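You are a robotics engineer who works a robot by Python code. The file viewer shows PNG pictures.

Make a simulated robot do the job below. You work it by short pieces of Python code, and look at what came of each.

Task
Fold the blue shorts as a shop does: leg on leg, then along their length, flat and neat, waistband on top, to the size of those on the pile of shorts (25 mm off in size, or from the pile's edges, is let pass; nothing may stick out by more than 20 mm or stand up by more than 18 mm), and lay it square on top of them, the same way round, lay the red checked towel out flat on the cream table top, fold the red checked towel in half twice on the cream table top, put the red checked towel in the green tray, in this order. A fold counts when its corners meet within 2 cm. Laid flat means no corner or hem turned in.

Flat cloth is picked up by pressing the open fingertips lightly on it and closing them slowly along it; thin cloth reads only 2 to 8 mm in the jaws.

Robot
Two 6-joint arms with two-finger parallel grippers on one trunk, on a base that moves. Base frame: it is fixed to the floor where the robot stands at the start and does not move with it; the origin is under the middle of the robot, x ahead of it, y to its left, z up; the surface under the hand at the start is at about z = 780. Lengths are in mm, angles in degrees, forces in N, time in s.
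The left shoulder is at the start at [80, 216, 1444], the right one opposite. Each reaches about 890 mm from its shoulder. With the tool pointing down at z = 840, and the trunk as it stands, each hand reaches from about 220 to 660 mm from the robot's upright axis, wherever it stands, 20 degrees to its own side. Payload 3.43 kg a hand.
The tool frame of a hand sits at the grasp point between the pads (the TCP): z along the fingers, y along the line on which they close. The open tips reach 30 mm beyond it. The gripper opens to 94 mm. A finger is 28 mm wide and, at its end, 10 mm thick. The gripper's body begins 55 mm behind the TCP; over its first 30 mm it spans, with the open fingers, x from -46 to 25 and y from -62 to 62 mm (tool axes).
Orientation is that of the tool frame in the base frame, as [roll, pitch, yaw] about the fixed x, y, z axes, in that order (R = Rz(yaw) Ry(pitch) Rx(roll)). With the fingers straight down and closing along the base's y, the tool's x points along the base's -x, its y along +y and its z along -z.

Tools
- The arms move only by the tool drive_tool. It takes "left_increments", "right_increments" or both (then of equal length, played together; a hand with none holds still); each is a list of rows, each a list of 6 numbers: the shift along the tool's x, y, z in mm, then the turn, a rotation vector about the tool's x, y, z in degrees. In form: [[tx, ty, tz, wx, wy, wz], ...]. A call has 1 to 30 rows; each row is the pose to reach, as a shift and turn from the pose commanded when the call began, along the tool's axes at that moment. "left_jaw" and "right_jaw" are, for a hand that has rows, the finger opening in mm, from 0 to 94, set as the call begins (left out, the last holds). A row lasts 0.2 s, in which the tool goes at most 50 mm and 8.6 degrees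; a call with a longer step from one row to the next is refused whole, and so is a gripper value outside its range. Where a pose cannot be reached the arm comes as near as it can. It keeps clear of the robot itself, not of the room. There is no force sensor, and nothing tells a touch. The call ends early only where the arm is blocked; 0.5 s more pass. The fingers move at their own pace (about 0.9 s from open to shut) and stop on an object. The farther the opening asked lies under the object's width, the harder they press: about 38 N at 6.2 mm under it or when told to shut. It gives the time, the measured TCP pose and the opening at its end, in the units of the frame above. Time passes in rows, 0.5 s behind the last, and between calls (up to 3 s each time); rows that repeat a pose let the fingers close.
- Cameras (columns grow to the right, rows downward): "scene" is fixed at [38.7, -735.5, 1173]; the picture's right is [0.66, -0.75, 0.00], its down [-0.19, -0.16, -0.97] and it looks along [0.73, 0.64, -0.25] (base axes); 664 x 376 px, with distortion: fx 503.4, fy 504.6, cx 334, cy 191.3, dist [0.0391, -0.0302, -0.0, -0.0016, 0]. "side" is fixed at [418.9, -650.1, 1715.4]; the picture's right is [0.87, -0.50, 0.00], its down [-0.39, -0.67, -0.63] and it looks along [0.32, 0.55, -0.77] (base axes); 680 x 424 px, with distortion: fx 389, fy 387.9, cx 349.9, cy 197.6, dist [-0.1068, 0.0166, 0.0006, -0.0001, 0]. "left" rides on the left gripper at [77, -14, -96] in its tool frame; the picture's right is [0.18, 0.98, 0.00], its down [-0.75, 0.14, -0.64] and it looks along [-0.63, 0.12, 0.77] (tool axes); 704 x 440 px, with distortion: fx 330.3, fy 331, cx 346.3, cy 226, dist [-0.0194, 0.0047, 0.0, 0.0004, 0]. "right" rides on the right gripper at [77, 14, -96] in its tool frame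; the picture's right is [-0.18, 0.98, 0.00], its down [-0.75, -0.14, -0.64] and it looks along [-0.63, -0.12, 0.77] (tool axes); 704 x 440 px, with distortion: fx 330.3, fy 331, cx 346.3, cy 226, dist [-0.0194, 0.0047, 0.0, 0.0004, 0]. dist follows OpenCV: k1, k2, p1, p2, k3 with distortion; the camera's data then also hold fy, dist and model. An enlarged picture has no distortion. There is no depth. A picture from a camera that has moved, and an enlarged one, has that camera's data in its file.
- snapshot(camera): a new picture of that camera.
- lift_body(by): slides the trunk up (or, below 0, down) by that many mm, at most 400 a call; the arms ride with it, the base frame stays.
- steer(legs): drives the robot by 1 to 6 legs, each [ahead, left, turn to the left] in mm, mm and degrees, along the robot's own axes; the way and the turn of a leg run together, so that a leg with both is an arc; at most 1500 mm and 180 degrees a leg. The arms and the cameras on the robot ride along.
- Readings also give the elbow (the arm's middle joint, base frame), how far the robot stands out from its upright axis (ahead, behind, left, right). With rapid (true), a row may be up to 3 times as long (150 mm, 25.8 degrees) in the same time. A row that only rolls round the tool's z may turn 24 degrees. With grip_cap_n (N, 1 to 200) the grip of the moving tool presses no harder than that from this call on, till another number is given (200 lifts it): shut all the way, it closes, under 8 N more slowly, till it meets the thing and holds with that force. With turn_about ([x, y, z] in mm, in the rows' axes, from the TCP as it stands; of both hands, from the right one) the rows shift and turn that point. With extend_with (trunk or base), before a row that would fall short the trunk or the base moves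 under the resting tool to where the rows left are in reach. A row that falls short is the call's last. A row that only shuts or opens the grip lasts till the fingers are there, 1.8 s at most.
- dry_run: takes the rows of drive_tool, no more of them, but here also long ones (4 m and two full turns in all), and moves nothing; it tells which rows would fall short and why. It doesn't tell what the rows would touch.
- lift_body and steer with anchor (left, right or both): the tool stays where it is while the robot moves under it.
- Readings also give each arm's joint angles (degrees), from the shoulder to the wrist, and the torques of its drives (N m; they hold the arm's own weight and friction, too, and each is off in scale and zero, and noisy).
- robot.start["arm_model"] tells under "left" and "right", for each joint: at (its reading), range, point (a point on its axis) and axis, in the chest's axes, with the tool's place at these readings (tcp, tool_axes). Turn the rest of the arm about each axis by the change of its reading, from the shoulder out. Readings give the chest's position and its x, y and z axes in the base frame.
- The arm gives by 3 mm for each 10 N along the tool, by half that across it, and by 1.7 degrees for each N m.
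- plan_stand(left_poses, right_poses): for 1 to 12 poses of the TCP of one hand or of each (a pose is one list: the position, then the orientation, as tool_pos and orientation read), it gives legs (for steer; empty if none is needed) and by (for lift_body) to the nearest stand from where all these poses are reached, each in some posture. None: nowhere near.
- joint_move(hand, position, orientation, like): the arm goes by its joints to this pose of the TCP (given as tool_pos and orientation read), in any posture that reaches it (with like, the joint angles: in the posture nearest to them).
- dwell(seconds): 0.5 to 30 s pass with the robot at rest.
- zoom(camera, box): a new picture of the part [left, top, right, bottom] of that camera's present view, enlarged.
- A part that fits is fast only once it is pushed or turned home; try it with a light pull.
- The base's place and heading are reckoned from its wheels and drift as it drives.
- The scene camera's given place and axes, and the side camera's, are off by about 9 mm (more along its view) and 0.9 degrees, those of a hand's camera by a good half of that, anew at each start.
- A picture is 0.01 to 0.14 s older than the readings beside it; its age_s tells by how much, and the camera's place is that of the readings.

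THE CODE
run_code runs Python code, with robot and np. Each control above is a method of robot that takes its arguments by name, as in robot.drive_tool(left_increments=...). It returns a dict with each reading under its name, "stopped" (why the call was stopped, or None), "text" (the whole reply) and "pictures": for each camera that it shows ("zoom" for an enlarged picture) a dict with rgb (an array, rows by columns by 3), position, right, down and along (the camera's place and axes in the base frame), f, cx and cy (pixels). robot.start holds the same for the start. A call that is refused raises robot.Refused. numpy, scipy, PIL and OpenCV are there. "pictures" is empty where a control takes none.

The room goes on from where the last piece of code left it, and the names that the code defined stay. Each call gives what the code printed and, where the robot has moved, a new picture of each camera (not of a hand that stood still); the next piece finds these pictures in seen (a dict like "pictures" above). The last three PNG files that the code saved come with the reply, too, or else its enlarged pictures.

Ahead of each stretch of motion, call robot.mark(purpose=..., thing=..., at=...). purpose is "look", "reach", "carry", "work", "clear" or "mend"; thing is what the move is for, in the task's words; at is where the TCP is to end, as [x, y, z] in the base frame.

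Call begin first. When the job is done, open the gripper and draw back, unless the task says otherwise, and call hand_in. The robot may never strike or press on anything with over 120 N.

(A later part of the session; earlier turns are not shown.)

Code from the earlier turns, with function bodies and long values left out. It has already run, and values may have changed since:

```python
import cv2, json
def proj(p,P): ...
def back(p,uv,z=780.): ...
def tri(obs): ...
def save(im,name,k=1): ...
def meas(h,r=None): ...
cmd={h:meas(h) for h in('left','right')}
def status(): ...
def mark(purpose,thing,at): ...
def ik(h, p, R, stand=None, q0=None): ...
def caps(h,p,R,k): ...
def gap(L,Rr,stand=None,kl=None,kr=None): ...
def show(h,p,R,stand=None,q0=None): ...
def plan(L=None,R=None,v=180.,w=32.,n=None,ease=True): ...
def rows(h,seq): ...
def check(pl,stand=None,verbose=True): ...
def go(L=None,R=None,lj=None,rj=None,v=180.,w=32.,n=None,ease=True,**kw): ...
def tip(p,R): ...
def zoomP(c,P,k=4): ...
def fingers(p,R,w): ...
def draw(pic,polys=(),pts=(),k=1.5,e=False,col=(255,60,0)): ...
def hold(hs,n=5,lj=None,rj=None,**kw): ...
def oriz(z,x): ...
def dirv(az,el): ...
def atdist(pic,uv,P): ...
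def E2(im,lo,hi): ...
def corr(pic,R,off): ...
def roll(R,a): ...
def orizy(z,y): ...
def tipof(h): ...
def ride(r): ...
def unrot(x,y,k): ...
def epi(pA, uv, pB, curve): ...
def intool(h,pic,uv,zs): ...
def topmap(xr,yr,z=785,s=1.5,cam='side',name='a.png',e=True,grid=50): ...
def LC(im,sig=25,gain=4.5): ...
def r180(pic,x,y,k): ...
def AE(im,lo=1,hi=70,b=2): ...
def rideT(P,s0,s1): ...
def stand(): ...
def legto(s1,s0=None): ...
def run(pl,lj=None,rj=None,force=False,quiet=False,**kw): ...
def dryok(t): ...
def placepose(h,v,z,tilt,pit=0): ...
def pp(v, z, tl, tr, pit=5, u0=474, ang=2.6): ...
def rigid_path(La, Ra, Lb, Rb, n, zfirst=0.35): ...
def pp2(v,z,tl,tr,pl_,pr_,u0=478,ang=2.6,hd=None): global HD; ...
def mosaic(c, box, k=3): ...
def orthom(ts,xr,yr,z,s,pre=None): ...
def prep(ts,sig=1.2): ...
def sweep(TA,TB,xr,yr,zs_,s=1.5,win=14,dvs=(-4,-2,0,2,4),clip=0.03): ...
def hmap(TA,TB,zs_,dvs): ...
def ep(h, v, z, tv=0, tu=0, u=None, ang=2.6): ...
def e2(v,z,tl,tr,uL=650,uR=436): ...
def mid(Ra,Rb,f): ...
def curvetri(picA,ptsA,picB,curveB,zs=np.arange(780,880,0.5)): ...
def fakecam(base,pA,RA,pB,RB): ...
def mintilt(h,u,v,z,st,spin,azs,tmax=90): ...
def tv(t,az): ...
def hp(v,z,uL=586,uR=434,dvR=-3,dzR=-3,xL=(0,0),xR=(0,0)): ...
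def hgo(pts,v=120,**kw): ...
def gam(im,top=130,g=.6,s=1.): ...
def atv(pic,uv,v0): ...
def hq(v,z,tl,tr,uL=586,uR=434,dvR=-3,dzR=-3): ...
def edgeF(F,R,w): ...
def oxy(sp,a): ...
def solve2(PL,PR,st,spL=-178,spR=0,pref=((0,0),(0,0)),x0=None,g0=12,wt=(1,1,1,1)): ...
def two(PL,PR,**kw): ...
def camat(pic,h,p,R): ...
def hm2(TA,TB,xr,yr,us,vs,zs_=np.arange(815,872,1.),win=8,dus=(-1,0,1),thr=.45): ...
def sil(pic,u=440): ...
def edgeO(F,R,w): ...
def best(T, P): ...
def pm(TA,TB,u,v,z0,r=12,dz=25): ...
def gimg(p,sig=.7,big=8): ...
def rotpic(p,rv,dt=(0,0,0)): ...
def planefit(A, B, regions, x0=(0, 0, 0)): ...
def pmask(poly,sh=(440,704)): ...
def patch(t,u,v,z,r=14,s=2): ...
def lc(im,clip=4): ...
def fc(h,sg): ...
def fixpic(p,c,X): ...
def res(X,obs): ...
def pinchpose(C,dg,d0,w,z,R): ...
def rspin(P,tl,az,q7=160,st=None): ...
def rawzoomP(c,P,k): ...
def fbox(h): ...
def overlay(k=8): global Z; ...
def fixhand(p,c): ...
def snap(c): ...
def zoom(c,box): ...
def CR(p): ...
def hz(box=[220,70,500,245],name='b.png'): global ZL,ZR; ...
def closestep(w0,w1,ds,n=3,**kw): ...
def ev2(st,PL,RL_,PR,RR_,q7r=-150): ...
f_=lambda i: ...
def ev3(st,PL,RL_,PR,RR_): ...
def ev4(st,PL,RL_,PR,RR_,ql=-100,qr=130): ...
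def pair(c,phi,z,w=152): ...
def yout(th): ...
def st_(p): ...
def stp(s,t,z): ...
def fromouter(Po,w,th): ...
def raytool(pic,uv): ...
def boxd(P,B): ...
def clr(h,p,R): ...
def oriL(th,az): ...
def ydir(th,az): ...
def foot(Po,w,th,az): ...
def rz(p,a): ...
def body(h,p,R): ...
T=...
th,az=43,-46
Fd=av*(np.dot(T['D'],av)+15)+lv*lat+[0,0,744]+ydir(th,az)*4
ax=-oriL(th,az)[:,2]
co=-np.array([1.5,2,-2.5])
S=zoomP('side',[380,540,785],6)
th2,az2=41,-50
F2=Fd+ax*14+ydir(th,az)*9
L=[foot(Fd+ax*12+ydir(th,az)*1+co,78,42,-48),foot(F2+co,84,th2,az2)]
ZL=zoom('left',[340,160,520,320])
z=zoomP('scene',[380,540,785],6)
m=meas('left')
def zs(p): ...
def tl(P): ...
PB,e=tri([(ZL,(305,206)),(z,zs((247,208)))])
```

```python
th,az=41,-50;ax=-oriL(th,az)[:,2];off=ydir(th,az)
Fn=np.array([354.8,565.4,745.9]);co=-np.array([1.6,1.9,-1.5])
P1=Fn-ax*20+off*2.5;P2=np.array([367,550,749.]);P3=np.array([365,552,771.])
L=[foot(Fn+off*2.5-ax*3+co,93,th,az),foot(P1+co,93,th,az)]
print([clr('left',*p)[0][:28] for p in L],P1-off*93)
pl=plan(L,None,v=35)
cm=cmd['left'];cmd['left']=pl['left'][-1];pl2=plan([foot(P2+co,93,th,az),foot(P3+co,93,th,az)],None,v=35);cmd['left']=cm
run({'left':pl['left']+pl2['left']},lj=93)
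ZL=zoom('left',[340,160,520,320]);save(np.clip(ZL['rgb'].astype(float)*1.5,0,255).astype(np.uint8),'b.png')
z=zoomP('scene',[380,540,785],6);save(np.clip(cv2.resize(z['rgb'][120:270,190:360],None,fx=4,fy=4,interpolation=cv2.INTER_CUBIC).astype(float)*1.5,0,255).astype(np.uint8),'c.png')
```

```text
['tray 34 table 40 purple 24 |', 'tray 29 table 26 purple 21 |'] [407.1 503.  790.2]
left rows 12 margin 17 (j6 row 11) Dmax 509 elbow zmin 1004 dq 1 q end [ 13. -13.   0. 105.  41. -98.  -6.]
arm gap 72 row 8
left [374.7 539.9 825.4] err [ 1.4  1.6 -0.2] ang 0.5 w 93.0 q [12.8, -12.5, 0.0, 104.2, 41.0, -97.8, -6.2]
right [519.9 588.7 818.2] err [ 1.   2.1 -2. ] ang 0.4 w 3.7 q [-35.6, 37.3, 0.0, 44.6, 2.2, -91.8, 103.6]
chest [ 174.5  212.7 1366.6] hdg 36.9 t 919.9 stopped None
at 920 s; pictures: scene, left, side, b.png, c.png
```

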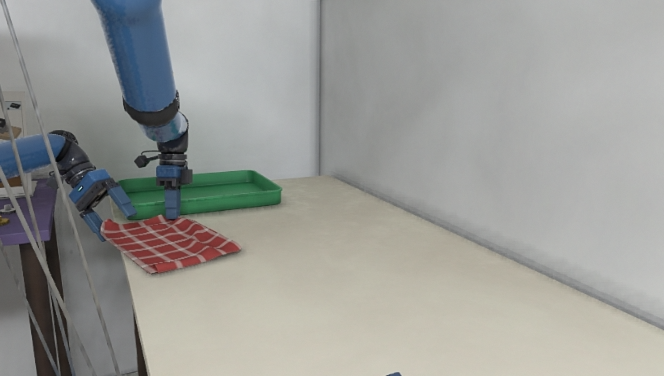

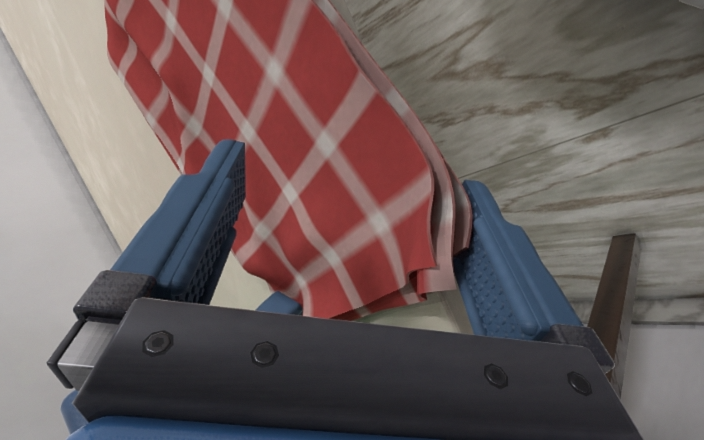

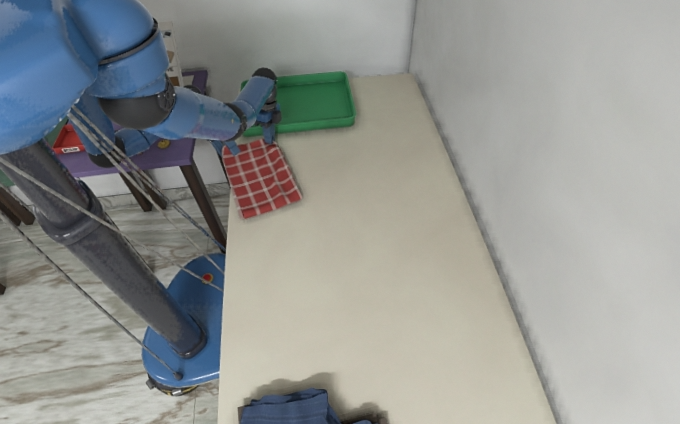

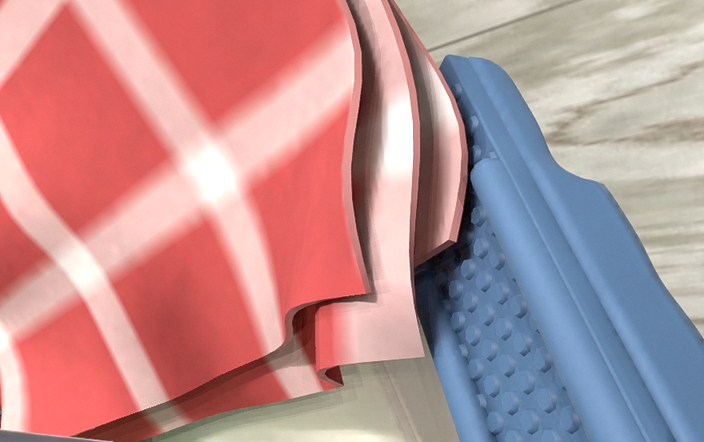

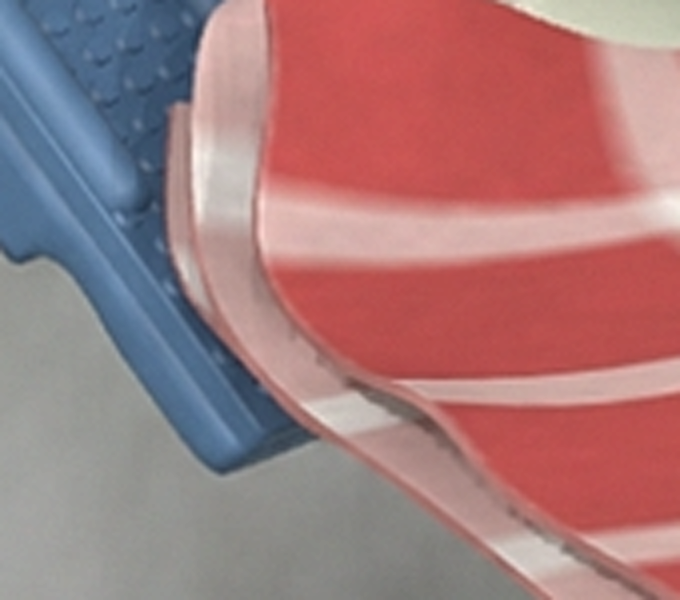

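```python
ZL=zoom('left',[420,170,520,275]);im=ZL['rgb'].astype(float)/255;save((np.clip(im*1.5,0,1)**0.55*255).astype(np.uint8),'b.png')
m=meas('left')
def tl(P,w=93): 
    q=m[1].T@(P-m[0]);return 'x %.0f gap %.0f depth %.0f'%(q[0],w/2-q[1],30-q[2])
ZL1=zoom('left',[340,160,520,320]);z=zoomP('scene',[380,540,785],6)
save(np.clip(cv2.resize(z['rgb'][80:260,190:390],None,fx=3.4,fy=3.4,interpolation=cv2.INTER_CUBIC).astype(float)*1.5,0,255).astype(np.uint8),'c.png')
PC,e=tri([(ZL1,(456,243)),(z,(190+178/4,120+103/4))]);print('C',np.round(PC),e,tl(PC))
```

```text
C [347. 562. 801.] [0.7, 0.7] x 7 gap 4 depth 35
at 920 s; pictures: b.png, c.png
```

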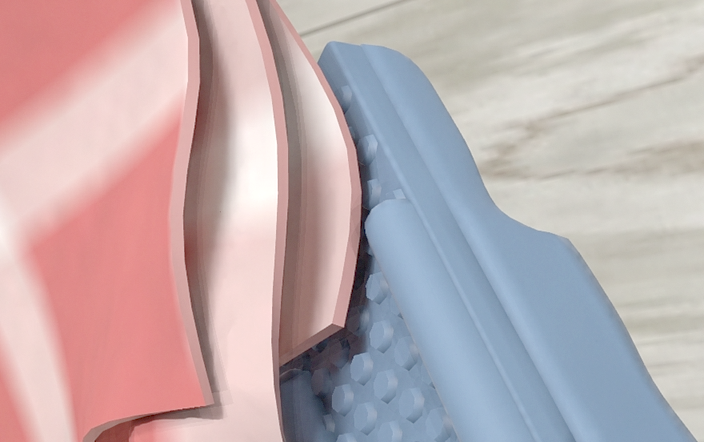

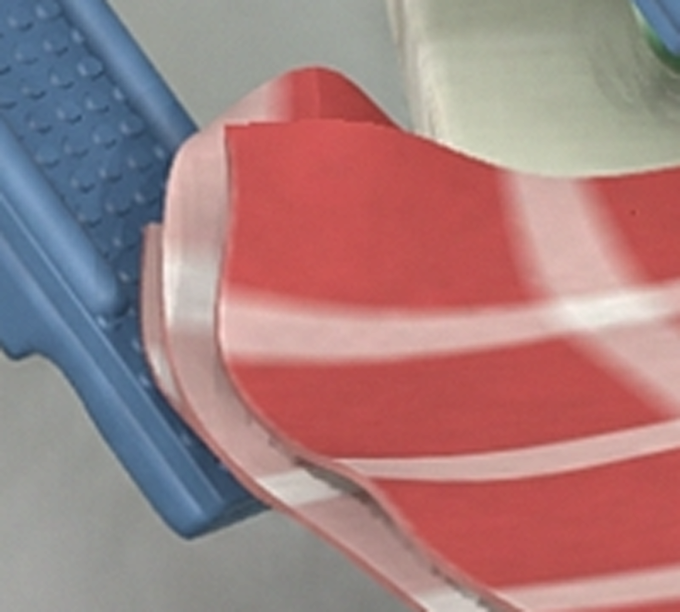

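```python
Fa=P3+ax*7+np.array([0,0,5.])-off*5
seq=[(P3+ax*2+[0,0,3],88),(P3+ax*4+[0,0,4],68),(Fa,48),(Fa,40)]
run({'left':[foot(p+co,w,th,az) for p,w in seq]},lj=40,quiet=True,grip_cap_n=20);status()
ZL=zoom('left',[300,140,480,300]);save(np.clip(ZL['rgb'].astype(float)*1.5,0,255).astype(np.uint8),'b.png')
z=zoomP('scene',[380,540,785],6);save(np.clip(cv2.resize(z['rgb'][70:250,190:390],None,fx=3.4,fy=3.4,interpolation=cv2.INTER_CUBIC).astype(float)*1.5,0,255).astype(np.uint8),'c.png')
```

```text
left [360.9 555.4 820.4] err [ 1.   1.2 -1.4] ang 0.6 w 67.8 q [17.2, -11.8, 0.0, 102.7, 40.7, -100.1, -9.9]
right [519.9 588.8 818.1] err [ 1.   2.2 -2.1] ang 0.4 w 3.7 q [-35.6, 37.3, 0.0, 44.6, 2.2, -91.8, 103.6]
chest [ 174.5  212.7 1366.6] hdg 36.9 t 921.2 stopped None
at 922 s; pictures: scene, left, side, b.png, c.png
```

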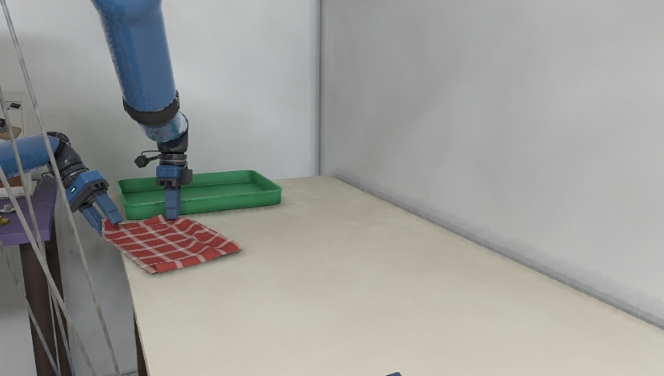

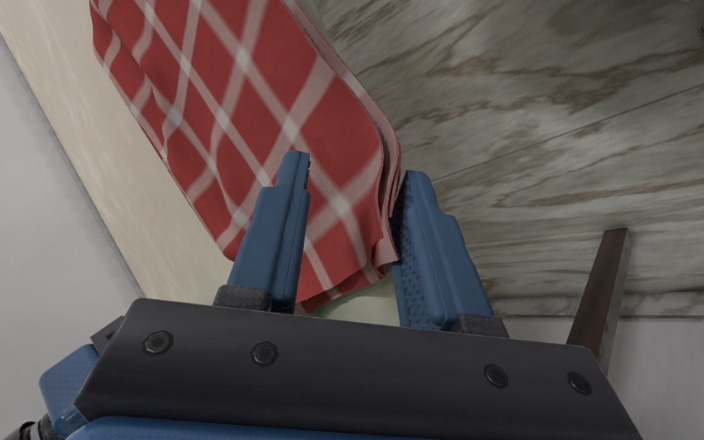

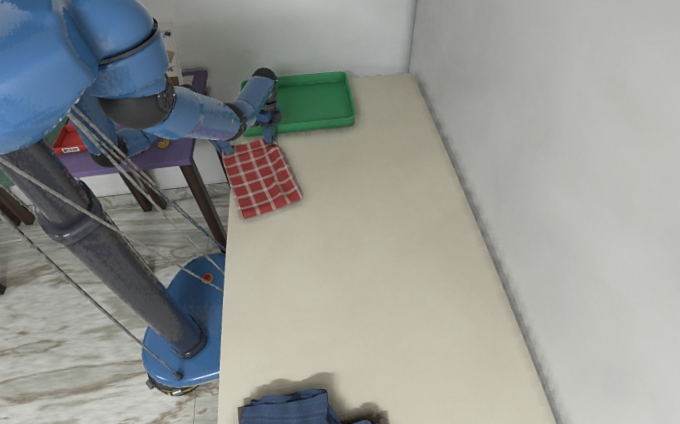

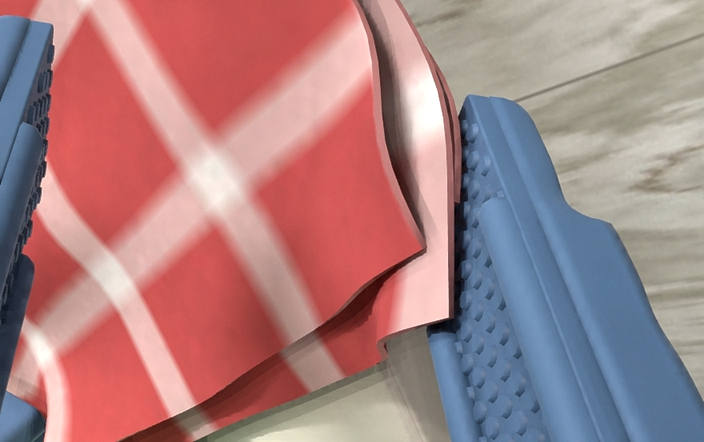

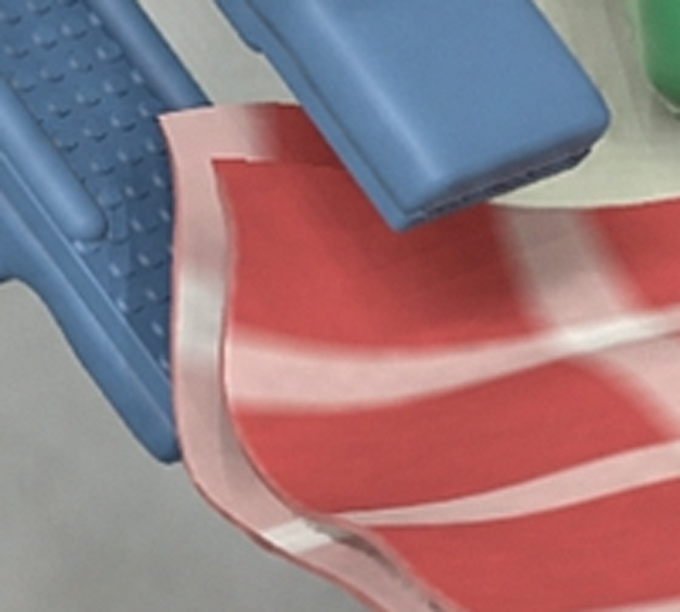

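```python
ws=[40,37,33,29,24,19,14,9,6,5]
seq=[(Fa-off*min(5,0.8*(i+1))-ax*min(3,0.6*(i+1)),w) for i,w in enumerate(ws)]
run({'left':[foot(p+co,w,th,az) for p,w in seq]},lj=0,quiet=True,grip_cap_n=20);status()
ZL=zoom('left',[300,100,440,220]);save(np.clip(ZL['rgb'].astype(float)*1.5,0,255).astype(np.uint8),'b.png')
z=zoomP('scene',[380,540,785],6);save(np.clip(cv2.resize(z['rgb'][90:270,190:390],None,fx=3.4,fy=3.4,interpolation=cv2.INTER_CUBIC).astype(float)*1.5,0,255).astype(np.uint8),'c.png')
```

```text
left [356.7 561.7 809.9] err [ 1.6  1.8 -1.5] ang 0.3 w 6.4 q [18.6, -11.4, 0.0, 100.6, 40.3, -99.5, -12.3]
right [519.9 588.5 818.2] err [ 1.   1.9 -2. ] ang 0.3 w 3.7 q [-35.6, 37.3, 0.0, 44.5, 2.2, -91.8, 103.6]
chest [ 174.4  212.2 1366.6] hdg 36.9 t 926.0 stopped None
at 926 s; pictures: scene, left, side, b.png, c.png
```

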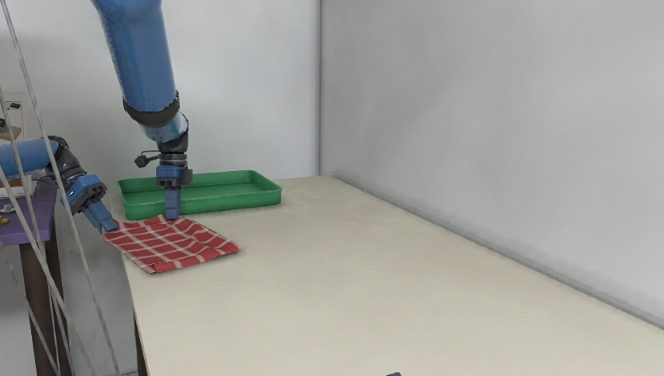

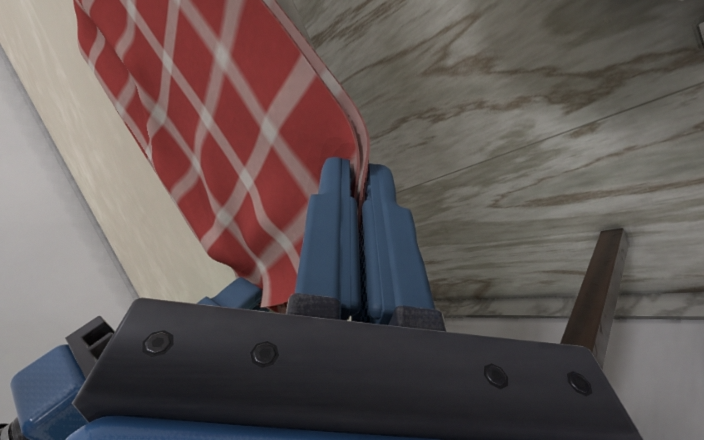

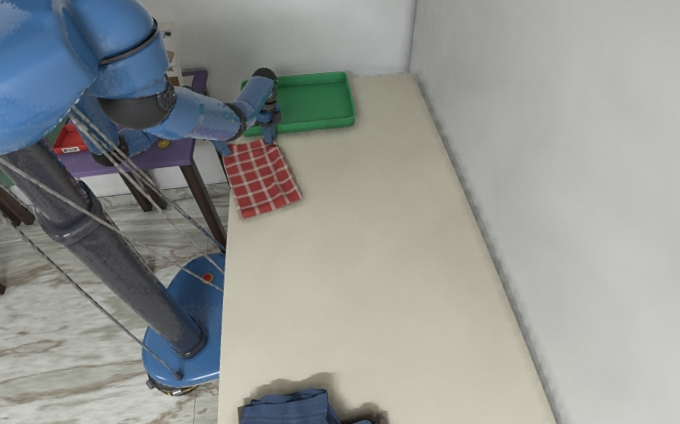

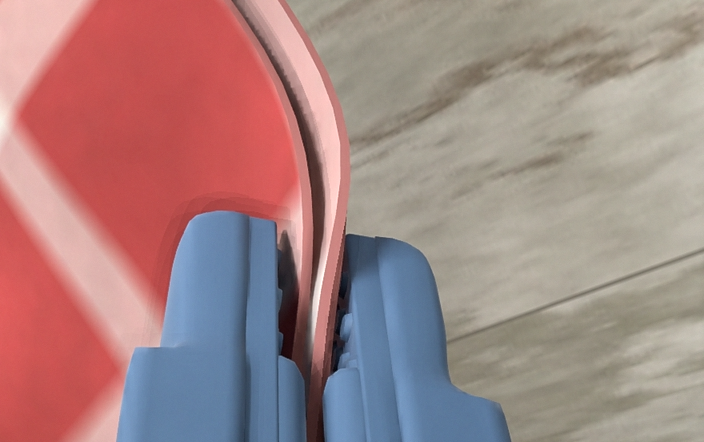

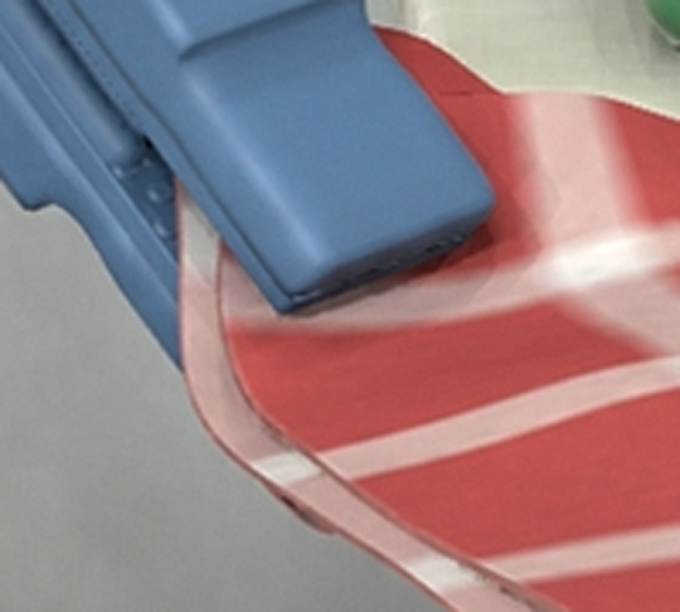

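```python
def wp(c,z_,phi,sl,aL,sr,aR,w=153):
    a,b=pair(c,phi,z_,w);return tip(a,oxy(sl,aL)),tip(b,oxy(sr,aR))
W=[wp((447,562),812,13.5,37,[27,-28],-27,[-4,-6]),wp((462,552),860,11,28,[28,-21],-16,[0,0])]
mark('carry','red checked towel',W[-1][0][0])
pl=plan([w_[0] for w_ in W],[w_[1] for w_ in W],v=90,w=25)
pl={h:[cmd[h]]+pl[h] for h in pl}
run(pl,lj=0,rj=0,grip_cap_n=200)
hz([240,60,500,222])
z=zoomP('scene',[450,520,830],4);save(z['rgb'],'c.png')
```

```text
left rows 7 margin 15 (j6 row 1) Dmax 489 elbow zmin 1004 dq 4 q end [ 11. -16.   0. 121.  35. -99. -12.]
right rows 7 margin 11 (j6 row 6) Dmax 654 elbow zmin 1057 dq 7 q end [ -34.   26.    0.   78.    0. -104.   87.]
arm gap 61 row 6
left [374.7 549.8 881.7] err [ 1.6  2.1 -2.9] ang 0.4 w 6.0 q [10.8, -15.8, 0.0, 119.8, 35.3, -98.5, -12.3]
right [537.  569.1 887.3] err [-0.1  2.5 -2.7] ang 0.5 w 3.2 q [-33.7, 26.1, 0.0, 76.6, 0.2, -103.2, 86.6]
chest [ 174.7  212.7 1366.5] hdg 36.9 t 927.7 stopped None
at 928 s; pictures: scene, right, left, side, b.png, c.png
```

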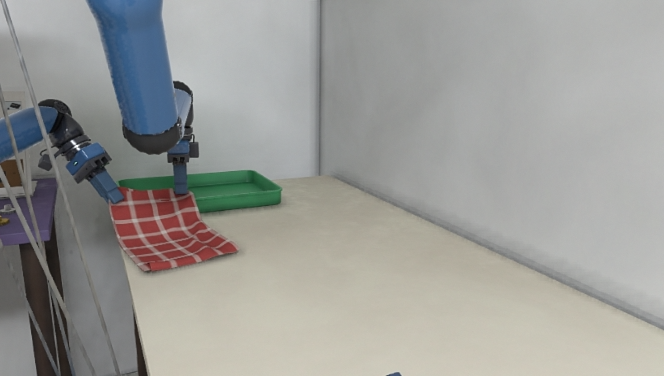

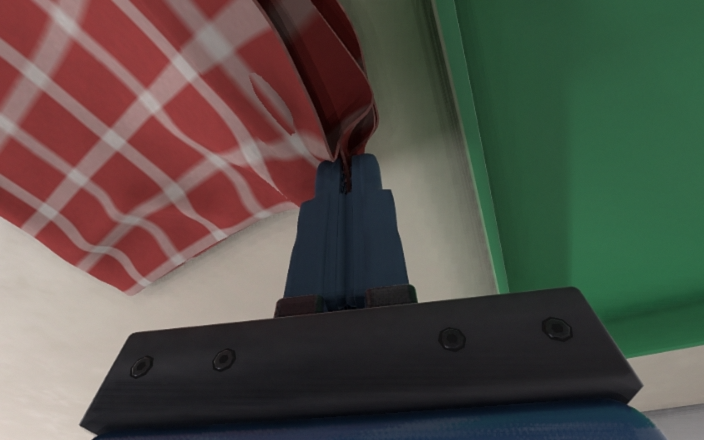

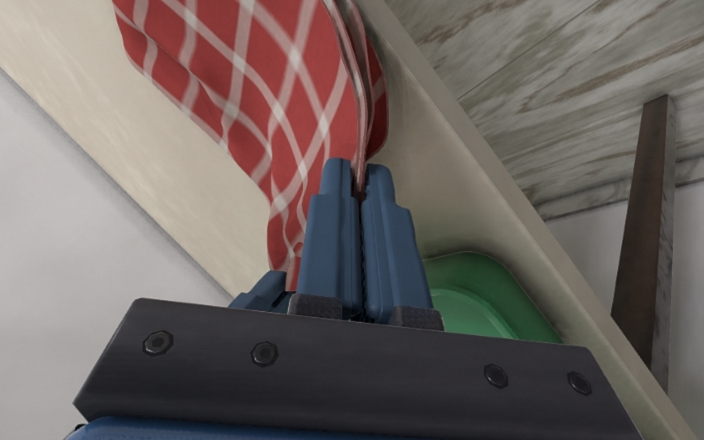

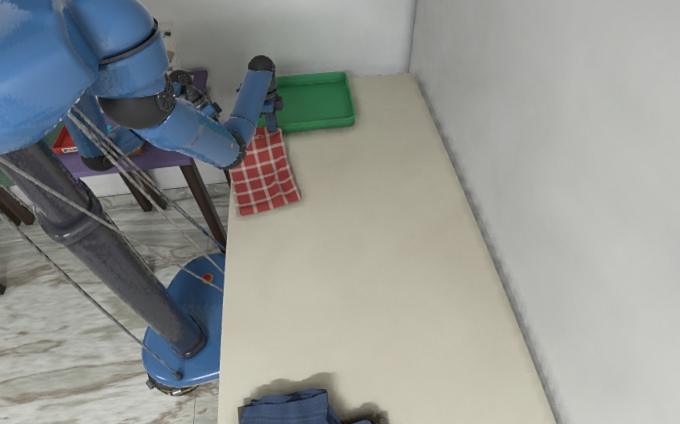

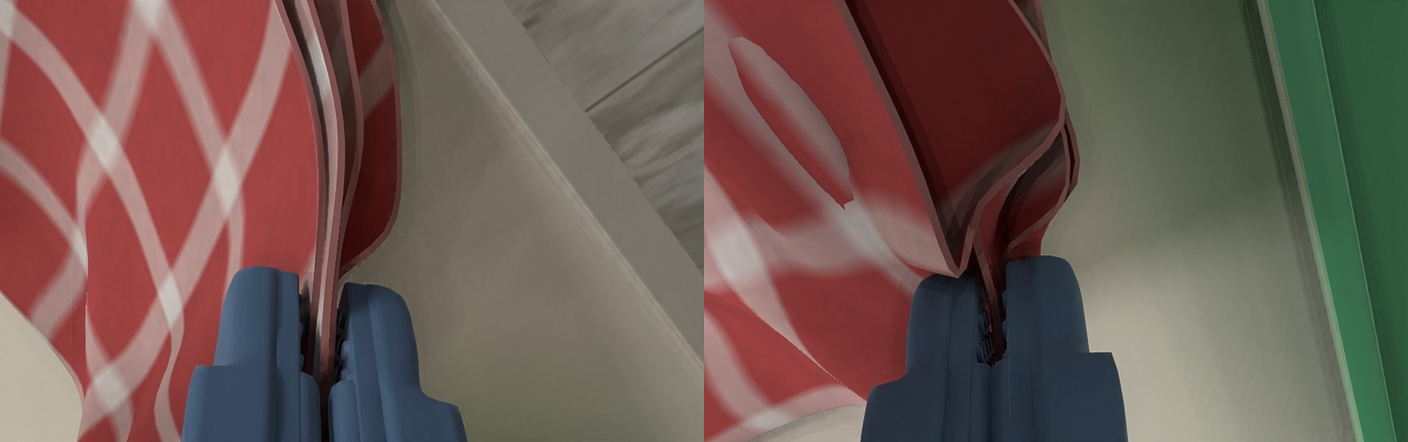

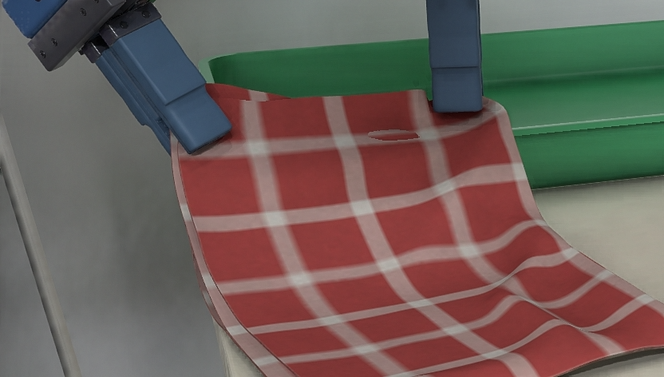

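```python
ZL=zoom('left',[310,0,450,220]);im=ZL['rgb'].astype(float)/255;save((np.clip(im*1.5,0,1)**0.7*255).astype(np.uint8),'b.png')
ZR=zoom('right',[240,0,420,200]);im=ZR['rgb'].astype(float)/255;save((np.clip(im*1.7,0,1)**0.6*255).astype(np.uint8),'a.png')
z=zoomP('scene',[400,520,820],6);save(np.clip(cv2.resize(z['rgb'][30:350,200:460],None,fx=2,fy=2,interpolation=cv2.INTER_CUBIC).astype(float)*1.5,0,255).astype(np.uint8),'c.png')
print(ZL['rgb'].shape)
```

```text
(442, 704, 3)
at 928 s; pictures: b.png, a.png, c.png
```

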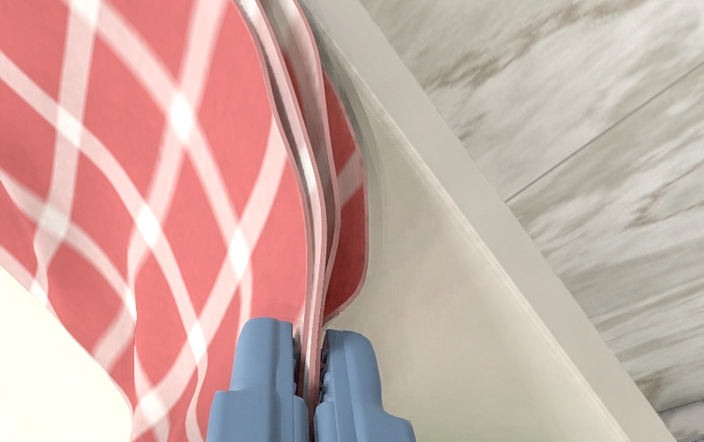

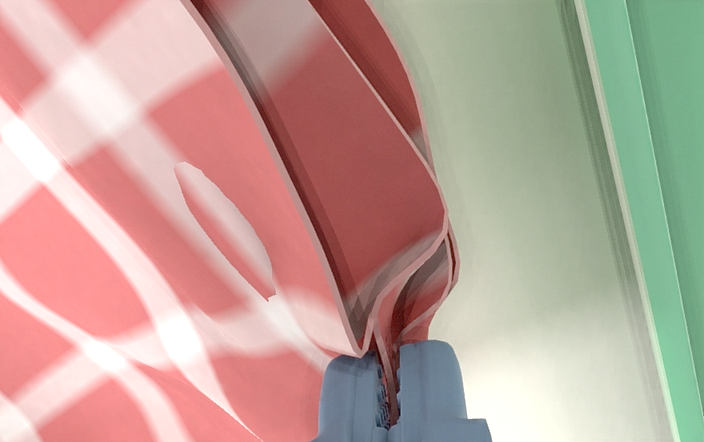

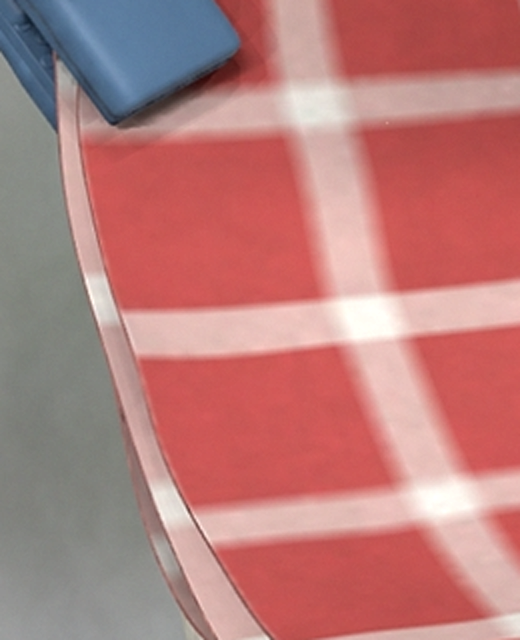

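```python
m=meas('left');mr=meas('right');tr=mr[0]+30*mr[1][:,2];tlf=m[0]+30*m[1][:,2];print(tlf,tr)
for uv in [(367,280),(352,175),(325,320),(325,75)]:
    print(uv,[tuple(np.round(back(ZL,uv,zz_)[:2]).astype(int)) for zz_ in (781,810,830,845,860)])
ZL2=zoom('left',[345,110,405,180]);im=ZL2['rgb'].astype(float)/255;save((np.clip(im*1.7,0,1)**0.7*255).astype(np.uint8),'b.png')
ZR2=zoom('right',[230,0,400,100]);im=ZR2['rgb'].astype(float)/255;save((np.clip(im*1.9,0,1)**0.6*255).astype(np.uint8),'a.png')
for uv in [(372,0),(315,0),(430,170)]: print(uv,[tuple(np.round(back(ZR,uv,zz_)[:2]).astype(int)) for zz_ in (790,820,840,860)])
```

```text
[388.4 539.4 857.1] [536.8 568.9 857.3]
(367, 280) [(np.int64(423), np.int64(537)), (np.int64(397), np.int64(535)), (np.int64(380), np.int64(534)), (np.int64(366), np.int64(533)), (np.int64(353), np.int64(532))]
(352, 175) [(np.int64(401), np.int64(510)), (np.int64(379), np.int64(513)), (np.int64(364), np.int64(515)), (np.int64(353), np.int64(516)), (np.int64(341), np.int64(518))]
(325, 320) [(np.int64(451), np.int64(538)), (np.int64(420), np.int64(536)), (np.int64(399), np.int64(535)), (np.int64(383), np.int64(534)), (np.int64(367), np.int64(533))]
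(325, 75) [(np.int64(387), np.int64(486)), (np.int64(368), np.int64(493)), (np.int64(354), np.int64(498)), (np.int64(344), np.int64(502)), (np.int64(334), np.int64(505))]
(372, 0) [(np.int64(478), np.int64(591)), (np.int64(476), np.int64(593)), (np.int64(474), np.int64(594)), (np.int64(473), np.int64(596))]
(315, 0) [(np.int64(472), np.int64(580)), (np.int64(471), np.int64(584)), (np.int64(470), np.int64(586)), (np.int64(469), np.int64(589))]
(430, 170) [(np.int64(516), np.int64(588)), (np.int64(508), np.int64(590)), (np.int64(503), np.int64(592)), (np.int64(497), np.int64(594))]
at 928 s; pictures: b.png, a.png
```

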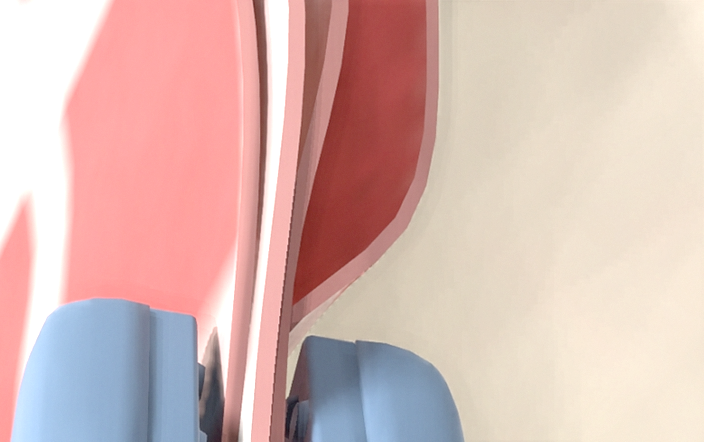

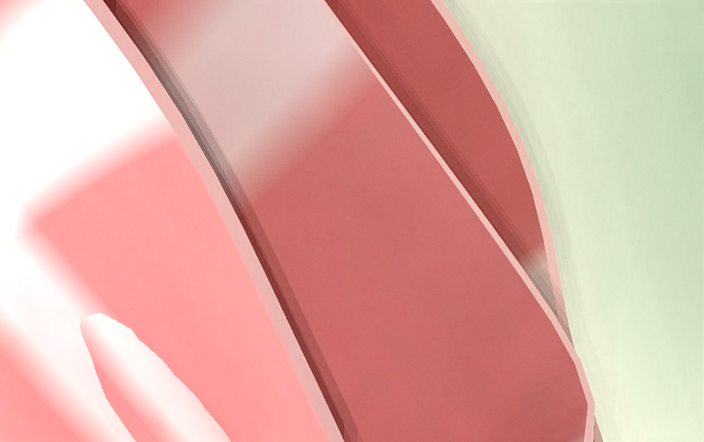

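```python
W=[wp((510,535),950,0,8,[33,-8],-8,[12,8]),wp((565,527),1050,-18,-18,[42,3],-18,[27,18]),wp((600,537),1135,-35,-35,[50,9],-35,[37,28])]
mark('carry','red checked towel',W[-1][0][0])
go([w_[0] for w_ in W],[w_[1] for w_ in W],v=140,w=30)
hz([220,0,520,222])
z=zoomP('scene',[600,530,980],2.2);save(z['rgb'],'c.png')
```

```text
left rows 15 margin 3 (j4 row 11) Dmax 391 elbow zmin 1002 dq 4 q end [ -12.   10.    0.  143.   12. -103.  -52.]
right rows 15 margin 5 (j6 row 6) Dmax 564 elbow zmin 1033 dq 6 q end [ -25.   19.    0.  132.  -19. -107.   85.]
arm gap 25 row 10
left [ 515.3  578.2 1152.3] err [ 0.9  1.4 -1.7] ang 0.2 w 6.0 q [-11.6, 9.6, 0.0, 143.2, 11.9, -102.5, -52.0]
right [ 646.1  484.7 1154.5] err [ 0.7  4.7 -1.2] ang 0.3 w 3.2 q [-25.5, 19.6, 0.0, 130.8, -18.7, -106.2, 84.6]
chest [ 174.7  212.7 1366.5] hdg 36.9 t 931.3 stopped None
at 933 s; pictures: scene, right, left, side, b.png, c.png
```

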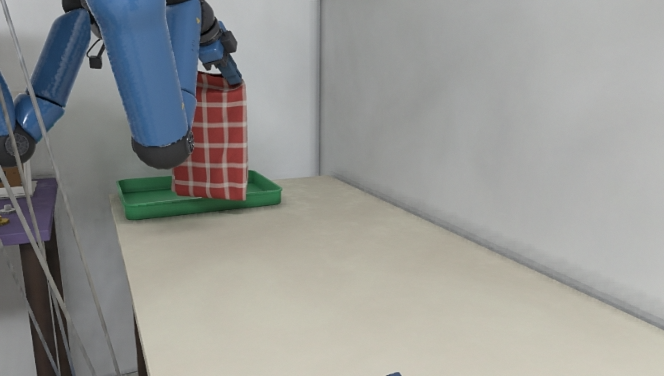

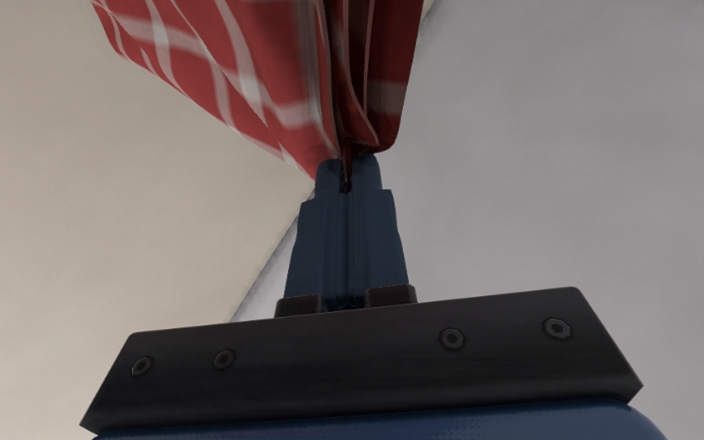

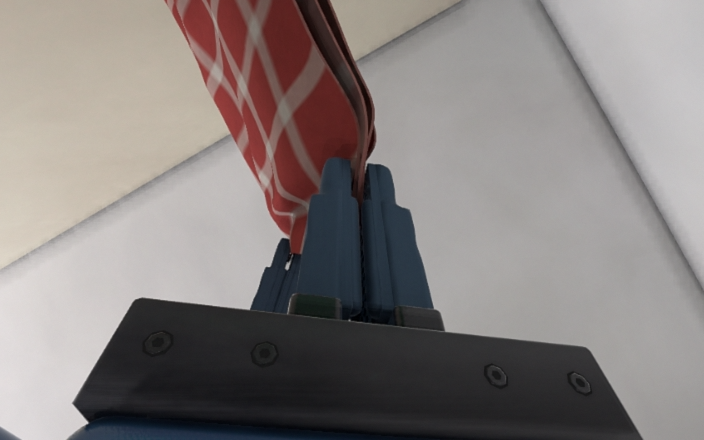

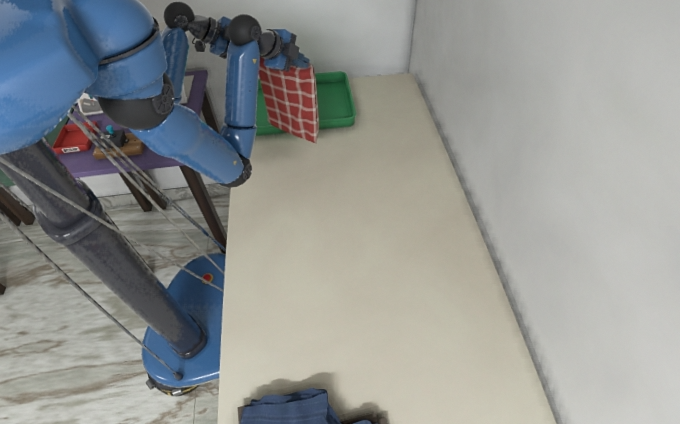

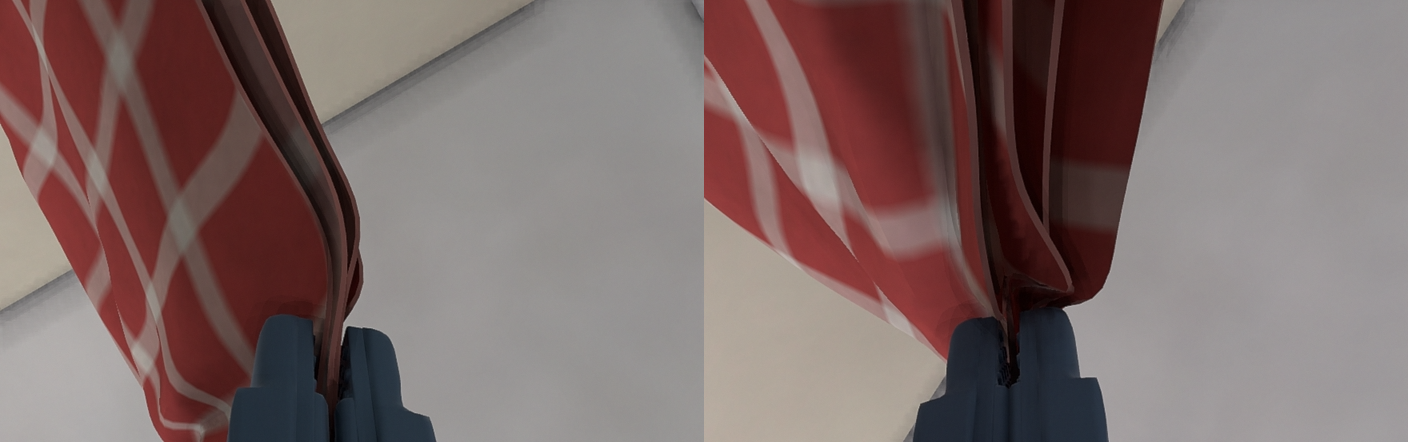

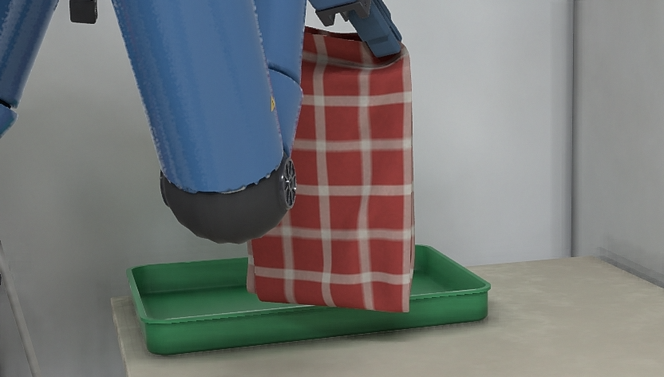

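```python
S=zoom('side',[230,50,370,160]);save(S['rgb'],'a.png')
print(S['rgb'].shape)
m=meas('left');mr=meas('right');print(m[0]+30*m[1][:,2],mr[0]+30*mr[1][:,2])
```

```text
(423, 680, 3)
[ 538.3  582.3 1133.4] [ 663.3  497.9 1133.8]
at 933 s; pictures: a.png
```

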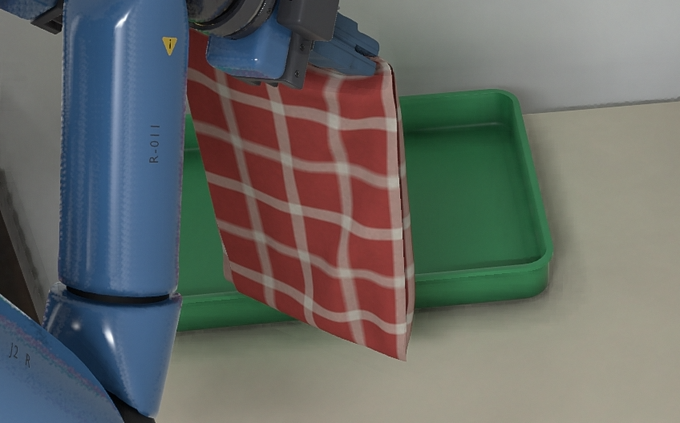

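```python
print(tri([(S,(405,360)),(z,(408,312))]),tri([(S,(238,291)),(z,(258,301))]))
print('rim far right',tri([(S,(551,258)),(z,(489,286))]),'rim far left',tri([(S,(511,93)),(z,(425,246))]))
sd=snap('side')
for uv in [(530,262),(500,125)]: print(np.round(back(S,uv,784)))
for uv in [(146,320),(130,268)]: print(np.round(back(z,uv,820)))
st=stand()
W=[wp((680,640),1160,-62,-62,[48,10],-62,[40,33]),wp((760,740),1155,-85,-85,[48,10],-85,[45,35]),wp((790,762),1115,-90,-90,[48,8],-88,[45,35]),wp((740,762),1070,-90,-92,[45,5],-86,[42,32]),wp((620,762),955,-90,-97,[35,-3],-78,[33,25]),wp((520,762),860,-90,-105,[27,-8],-68,[24,20]),wp((465,762),805,-90,-112,[22,-12],-60,[18,18])]
for a_,b_ in W:
    kl=ik('left',*a_,None,[-10,20,0,80,0,-80,-120]);kr=ik('right',*b_,None,[-20,30,0,60,0,-80,140])
    print(np.round(kl['q']),round(kl['margin']),round(kl['D']),np.round(kr['q']),round(kr['margin']),round(kr['D']),round(gap(a_,b_,kl=kl,kr=kr)))
```

```text
(array([668.7, 488.3, 843.6]), [0.3, 0.3]) (array([527.9, 605.2, 844.6]), [0.8, 0.8])
rim far right (array([824.7, 628.1, 825.5]), [0.4, 0.4]) rim far left (array([834.3, 910.5, 824.6]), [2.3, 2.3])
[813. 676. 784.]
[820. 915. 784.]
[413. 666. 820.]
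[425. 955. 820.]
[ -3.  31.   0. 114.  16. -98. -86.] 17 436 [-24.  29.   0. 116. -17. -95. 114.] 20 425 50
[  -0.   50.    0.   74.   19.  -78. -117.] 37 587 [-25.  38.   0.  93. -20. -77. 141.] 31 523 60
[  -0.   56.    0.   55.   22.  -67. -127.] 45 639 [-24.  39.   0.  83. -21. -68. 147.] 25 560 65
[   3.   48.    0.   63.   24.  -73. -131.] 41 619 [-28.  35.   0.  84. -23. -71. 149.] 23 555 65
[  11.   37.    0.   69.   27.  -83. -143.] 29 603 [-39.  29.   0.  80. -25. -75. 153.] 19 571 62
[  18.   30.    0.   66.   27.  -87. -159.] 13 611 [-47.  28.   0.  68. -22. -74. 154.] 18 606 54
[  22.   30.    0.   58.   25.  -87. -173.] -1 632 [-50.  30.   0.  57. -18. -69. 151.] 21 632 53
at 933 s; pictures: none, as the robot has not moved
```

```python
W=[wp((680,635),1160,-60,-60,[49,10],-60,[40,32]),wp((760,735),1158,-84,-84,[48,10],-84,[44,35]),wp((792,765),1128,-90,-90,[48,8],-88,[45,35])]
mark('carry','red checked towel',W[-1][0][0])
go([w_[0] for w_ in W],[w_[1] for w_ in W],v=130,w=28)
z=zoomP('scene',[720,760,960],2.4);save(z['rgb'],'c.png')
S=zoom('side',[230,20,390,150]);save(S['rgb'],'a.png')
```

```text
left rows 16 margin 6 (j4 row 0) Dmax 640 elbow zmin 1020 dq 8 q end [  -0.   57.    0.   54.   22.  -67. -127.]
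right rows 16 margin 9 (j6 row 0) Dmax 561 elbow zmin 1040 dq 5 q end [-24.  40.   0.  83. -20. -69. 146.]
arm gap 32 row 0
left [ 770.3  840.4 1145.6] err [ 0.5  2.6 -2.2] ang 0.6 w 6.0 q [0.0, 57.5, 0.0, 53.1, 22.2, -66.6, -126.9]
right [ 770.7  676.3 1141.6] err [-1.5  3.3 -2.7] ang 0.5 w 3.2 q [-24.2, 40.7, 0.0, 81.5, -20.8, -69.1, 146.4]
chest [ 174.6  212.7 1366.6] hdg 36.9 t 936.8 stopped None
at 938 s; pictures: scene, right, left, side, c.png, a.png
```

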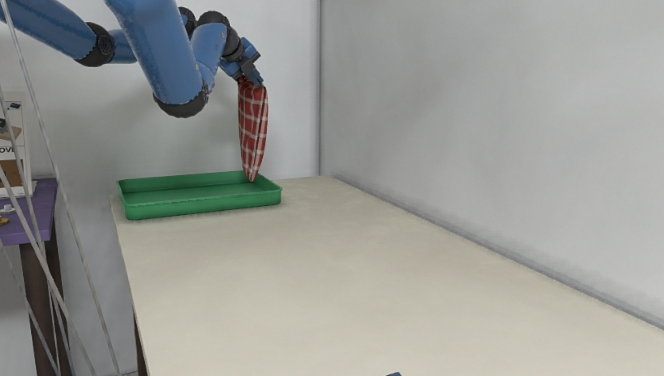

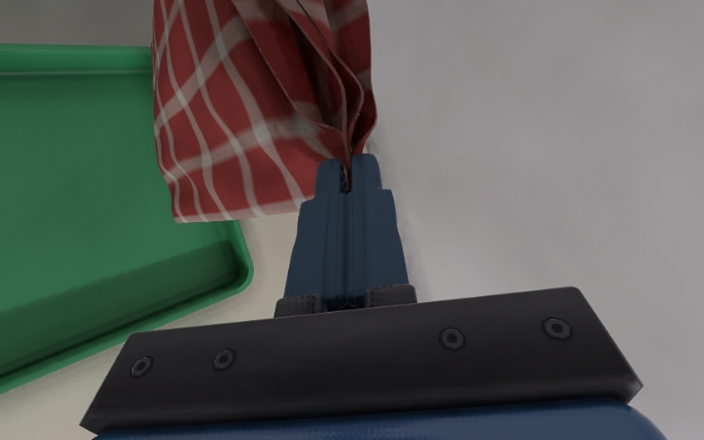

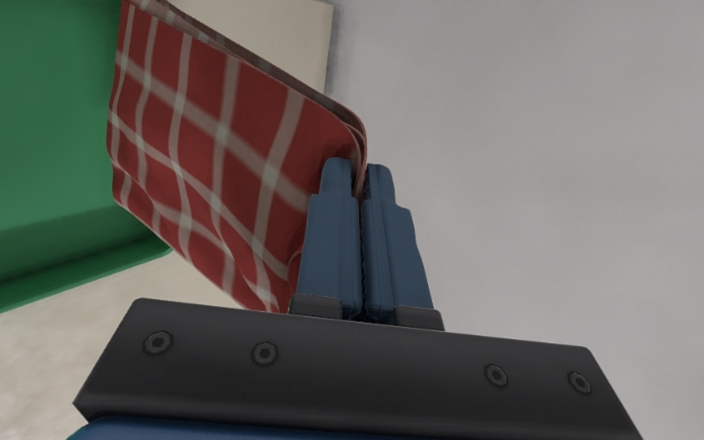

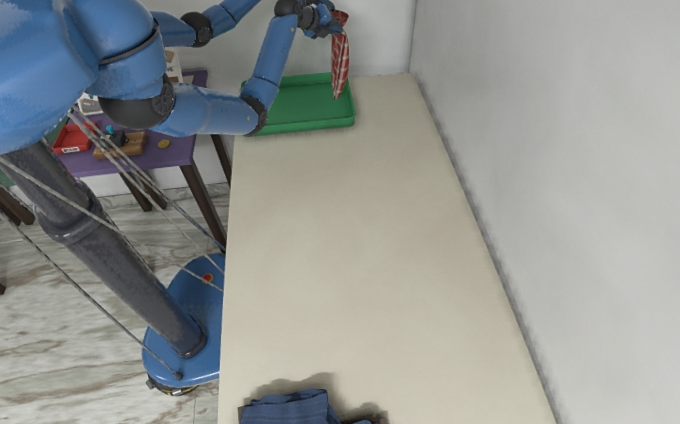

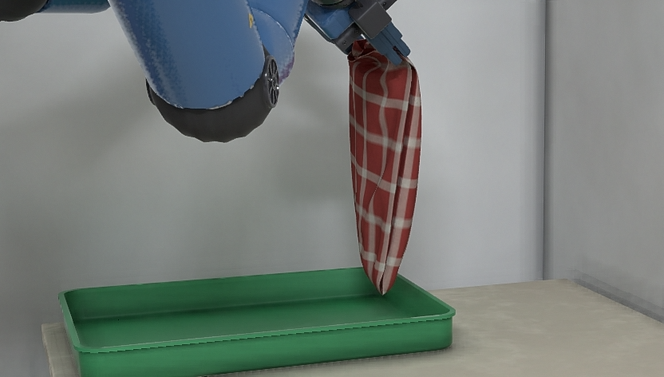

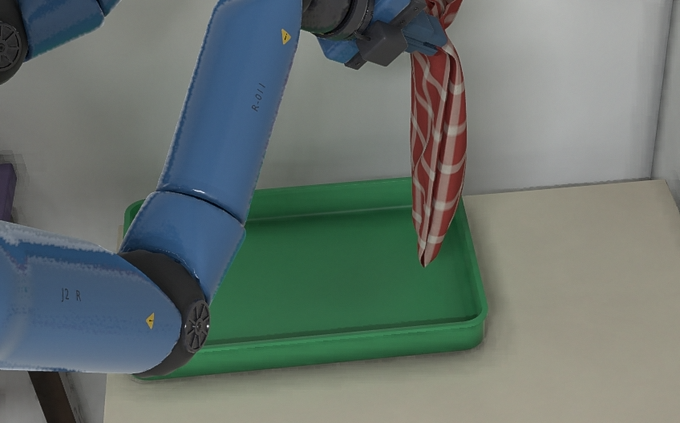

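```python
a=snap('left');b=snap('right')
print(tri([(S,(425,266)),(z,(383,294))]),tri([(b,(175,222)),(a,(113,200))]))
print('rim corner by right cam',np.round(back(b,(246,283),825)),'near wall',np.round(back(b,(5,385),825)),'far wall',np.round(back(b,(240,220),825)),'left wall',np.round(back(b,(50,47),825)))
```

```text
(array([769. , 722.5, 832.9]), [0.7, 0.7]) (array([767. , 718.2, 848.7]), [1.1, 1.1])
rim corner by right cam [821. 620. 825.] near wall [594. 631. 825.] far wall [844. 697. 825.] left wall [727. 923. 825.]
at 938 s; pictures: none, as the robot has not moved
```

```python
print([np.round(back(a,uv,838)) for uv in [(123,0),(108,110),(113,200)]],[np.round(back(b,uv,838)) for uv in [(153,50),(156,140),(175,222)]])
W=[wp((797,755),1100,-90,-90,[48,0],-88,[45,27]),wp((790,752),1072,-90,-91,[47,-3],-87,[44,24]),wp((748,755),1042,-90,-92,[44,-4],-85,[42,23]),wp((640,763),948,-90,-97,[36,-7],-78,[34,21]),wp((545,770),860,-90,-102,[28,-10],-68,[26,19]),wp((503,772),821,-90,-104,[24,-11],-62,[21,18]),wp((484,773),806,-90,-105,[22,-12],-58,[19,18])]
pl=plan([w_[0] for w_ in W],[w_[1] for w_ in W],v=110,w=28);check(pl)
TRAY=(np.array([402,622,779.]),np.array([845,938,826.]))
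print(clr('left',*W[-1][0]),clr('right',*W[-1][1]))
```

```text
[array([815., 893., 838.]), array([784., 803., 838.]), array([768., 713., 838.])] [array([817., 910., 838.]), array([784., 811., 838.]), array([770., 719., 838.])]
left rows 22 margin 6 (j7 row 21) Dmax 665 elbow zmin 1087 dq 7 q end [  21.   34.    0.   50.   25.  -83. -166.]
right rows 22 margin 19 (j7 row 16) Dmax 642 elbow zmin 1074 dq 3 q end [-49.  32.   0.  53. -19. -66. 148.]
arm gap 58 row 19
('tray 29 table 75 purple 140 | arm-purple 168 arm-tray 77', array([  21.,   34.,    0.,   50.,   25.,  -83., -166.]), 6) ('tray 27 table 72 purple 148 | arm-purple 174 arm-tray 76', array([-49.,  32.,   0.,  53., -19., -66., 148.]), 24)
at 938 s; pictures: none, as the robot has not moved
```

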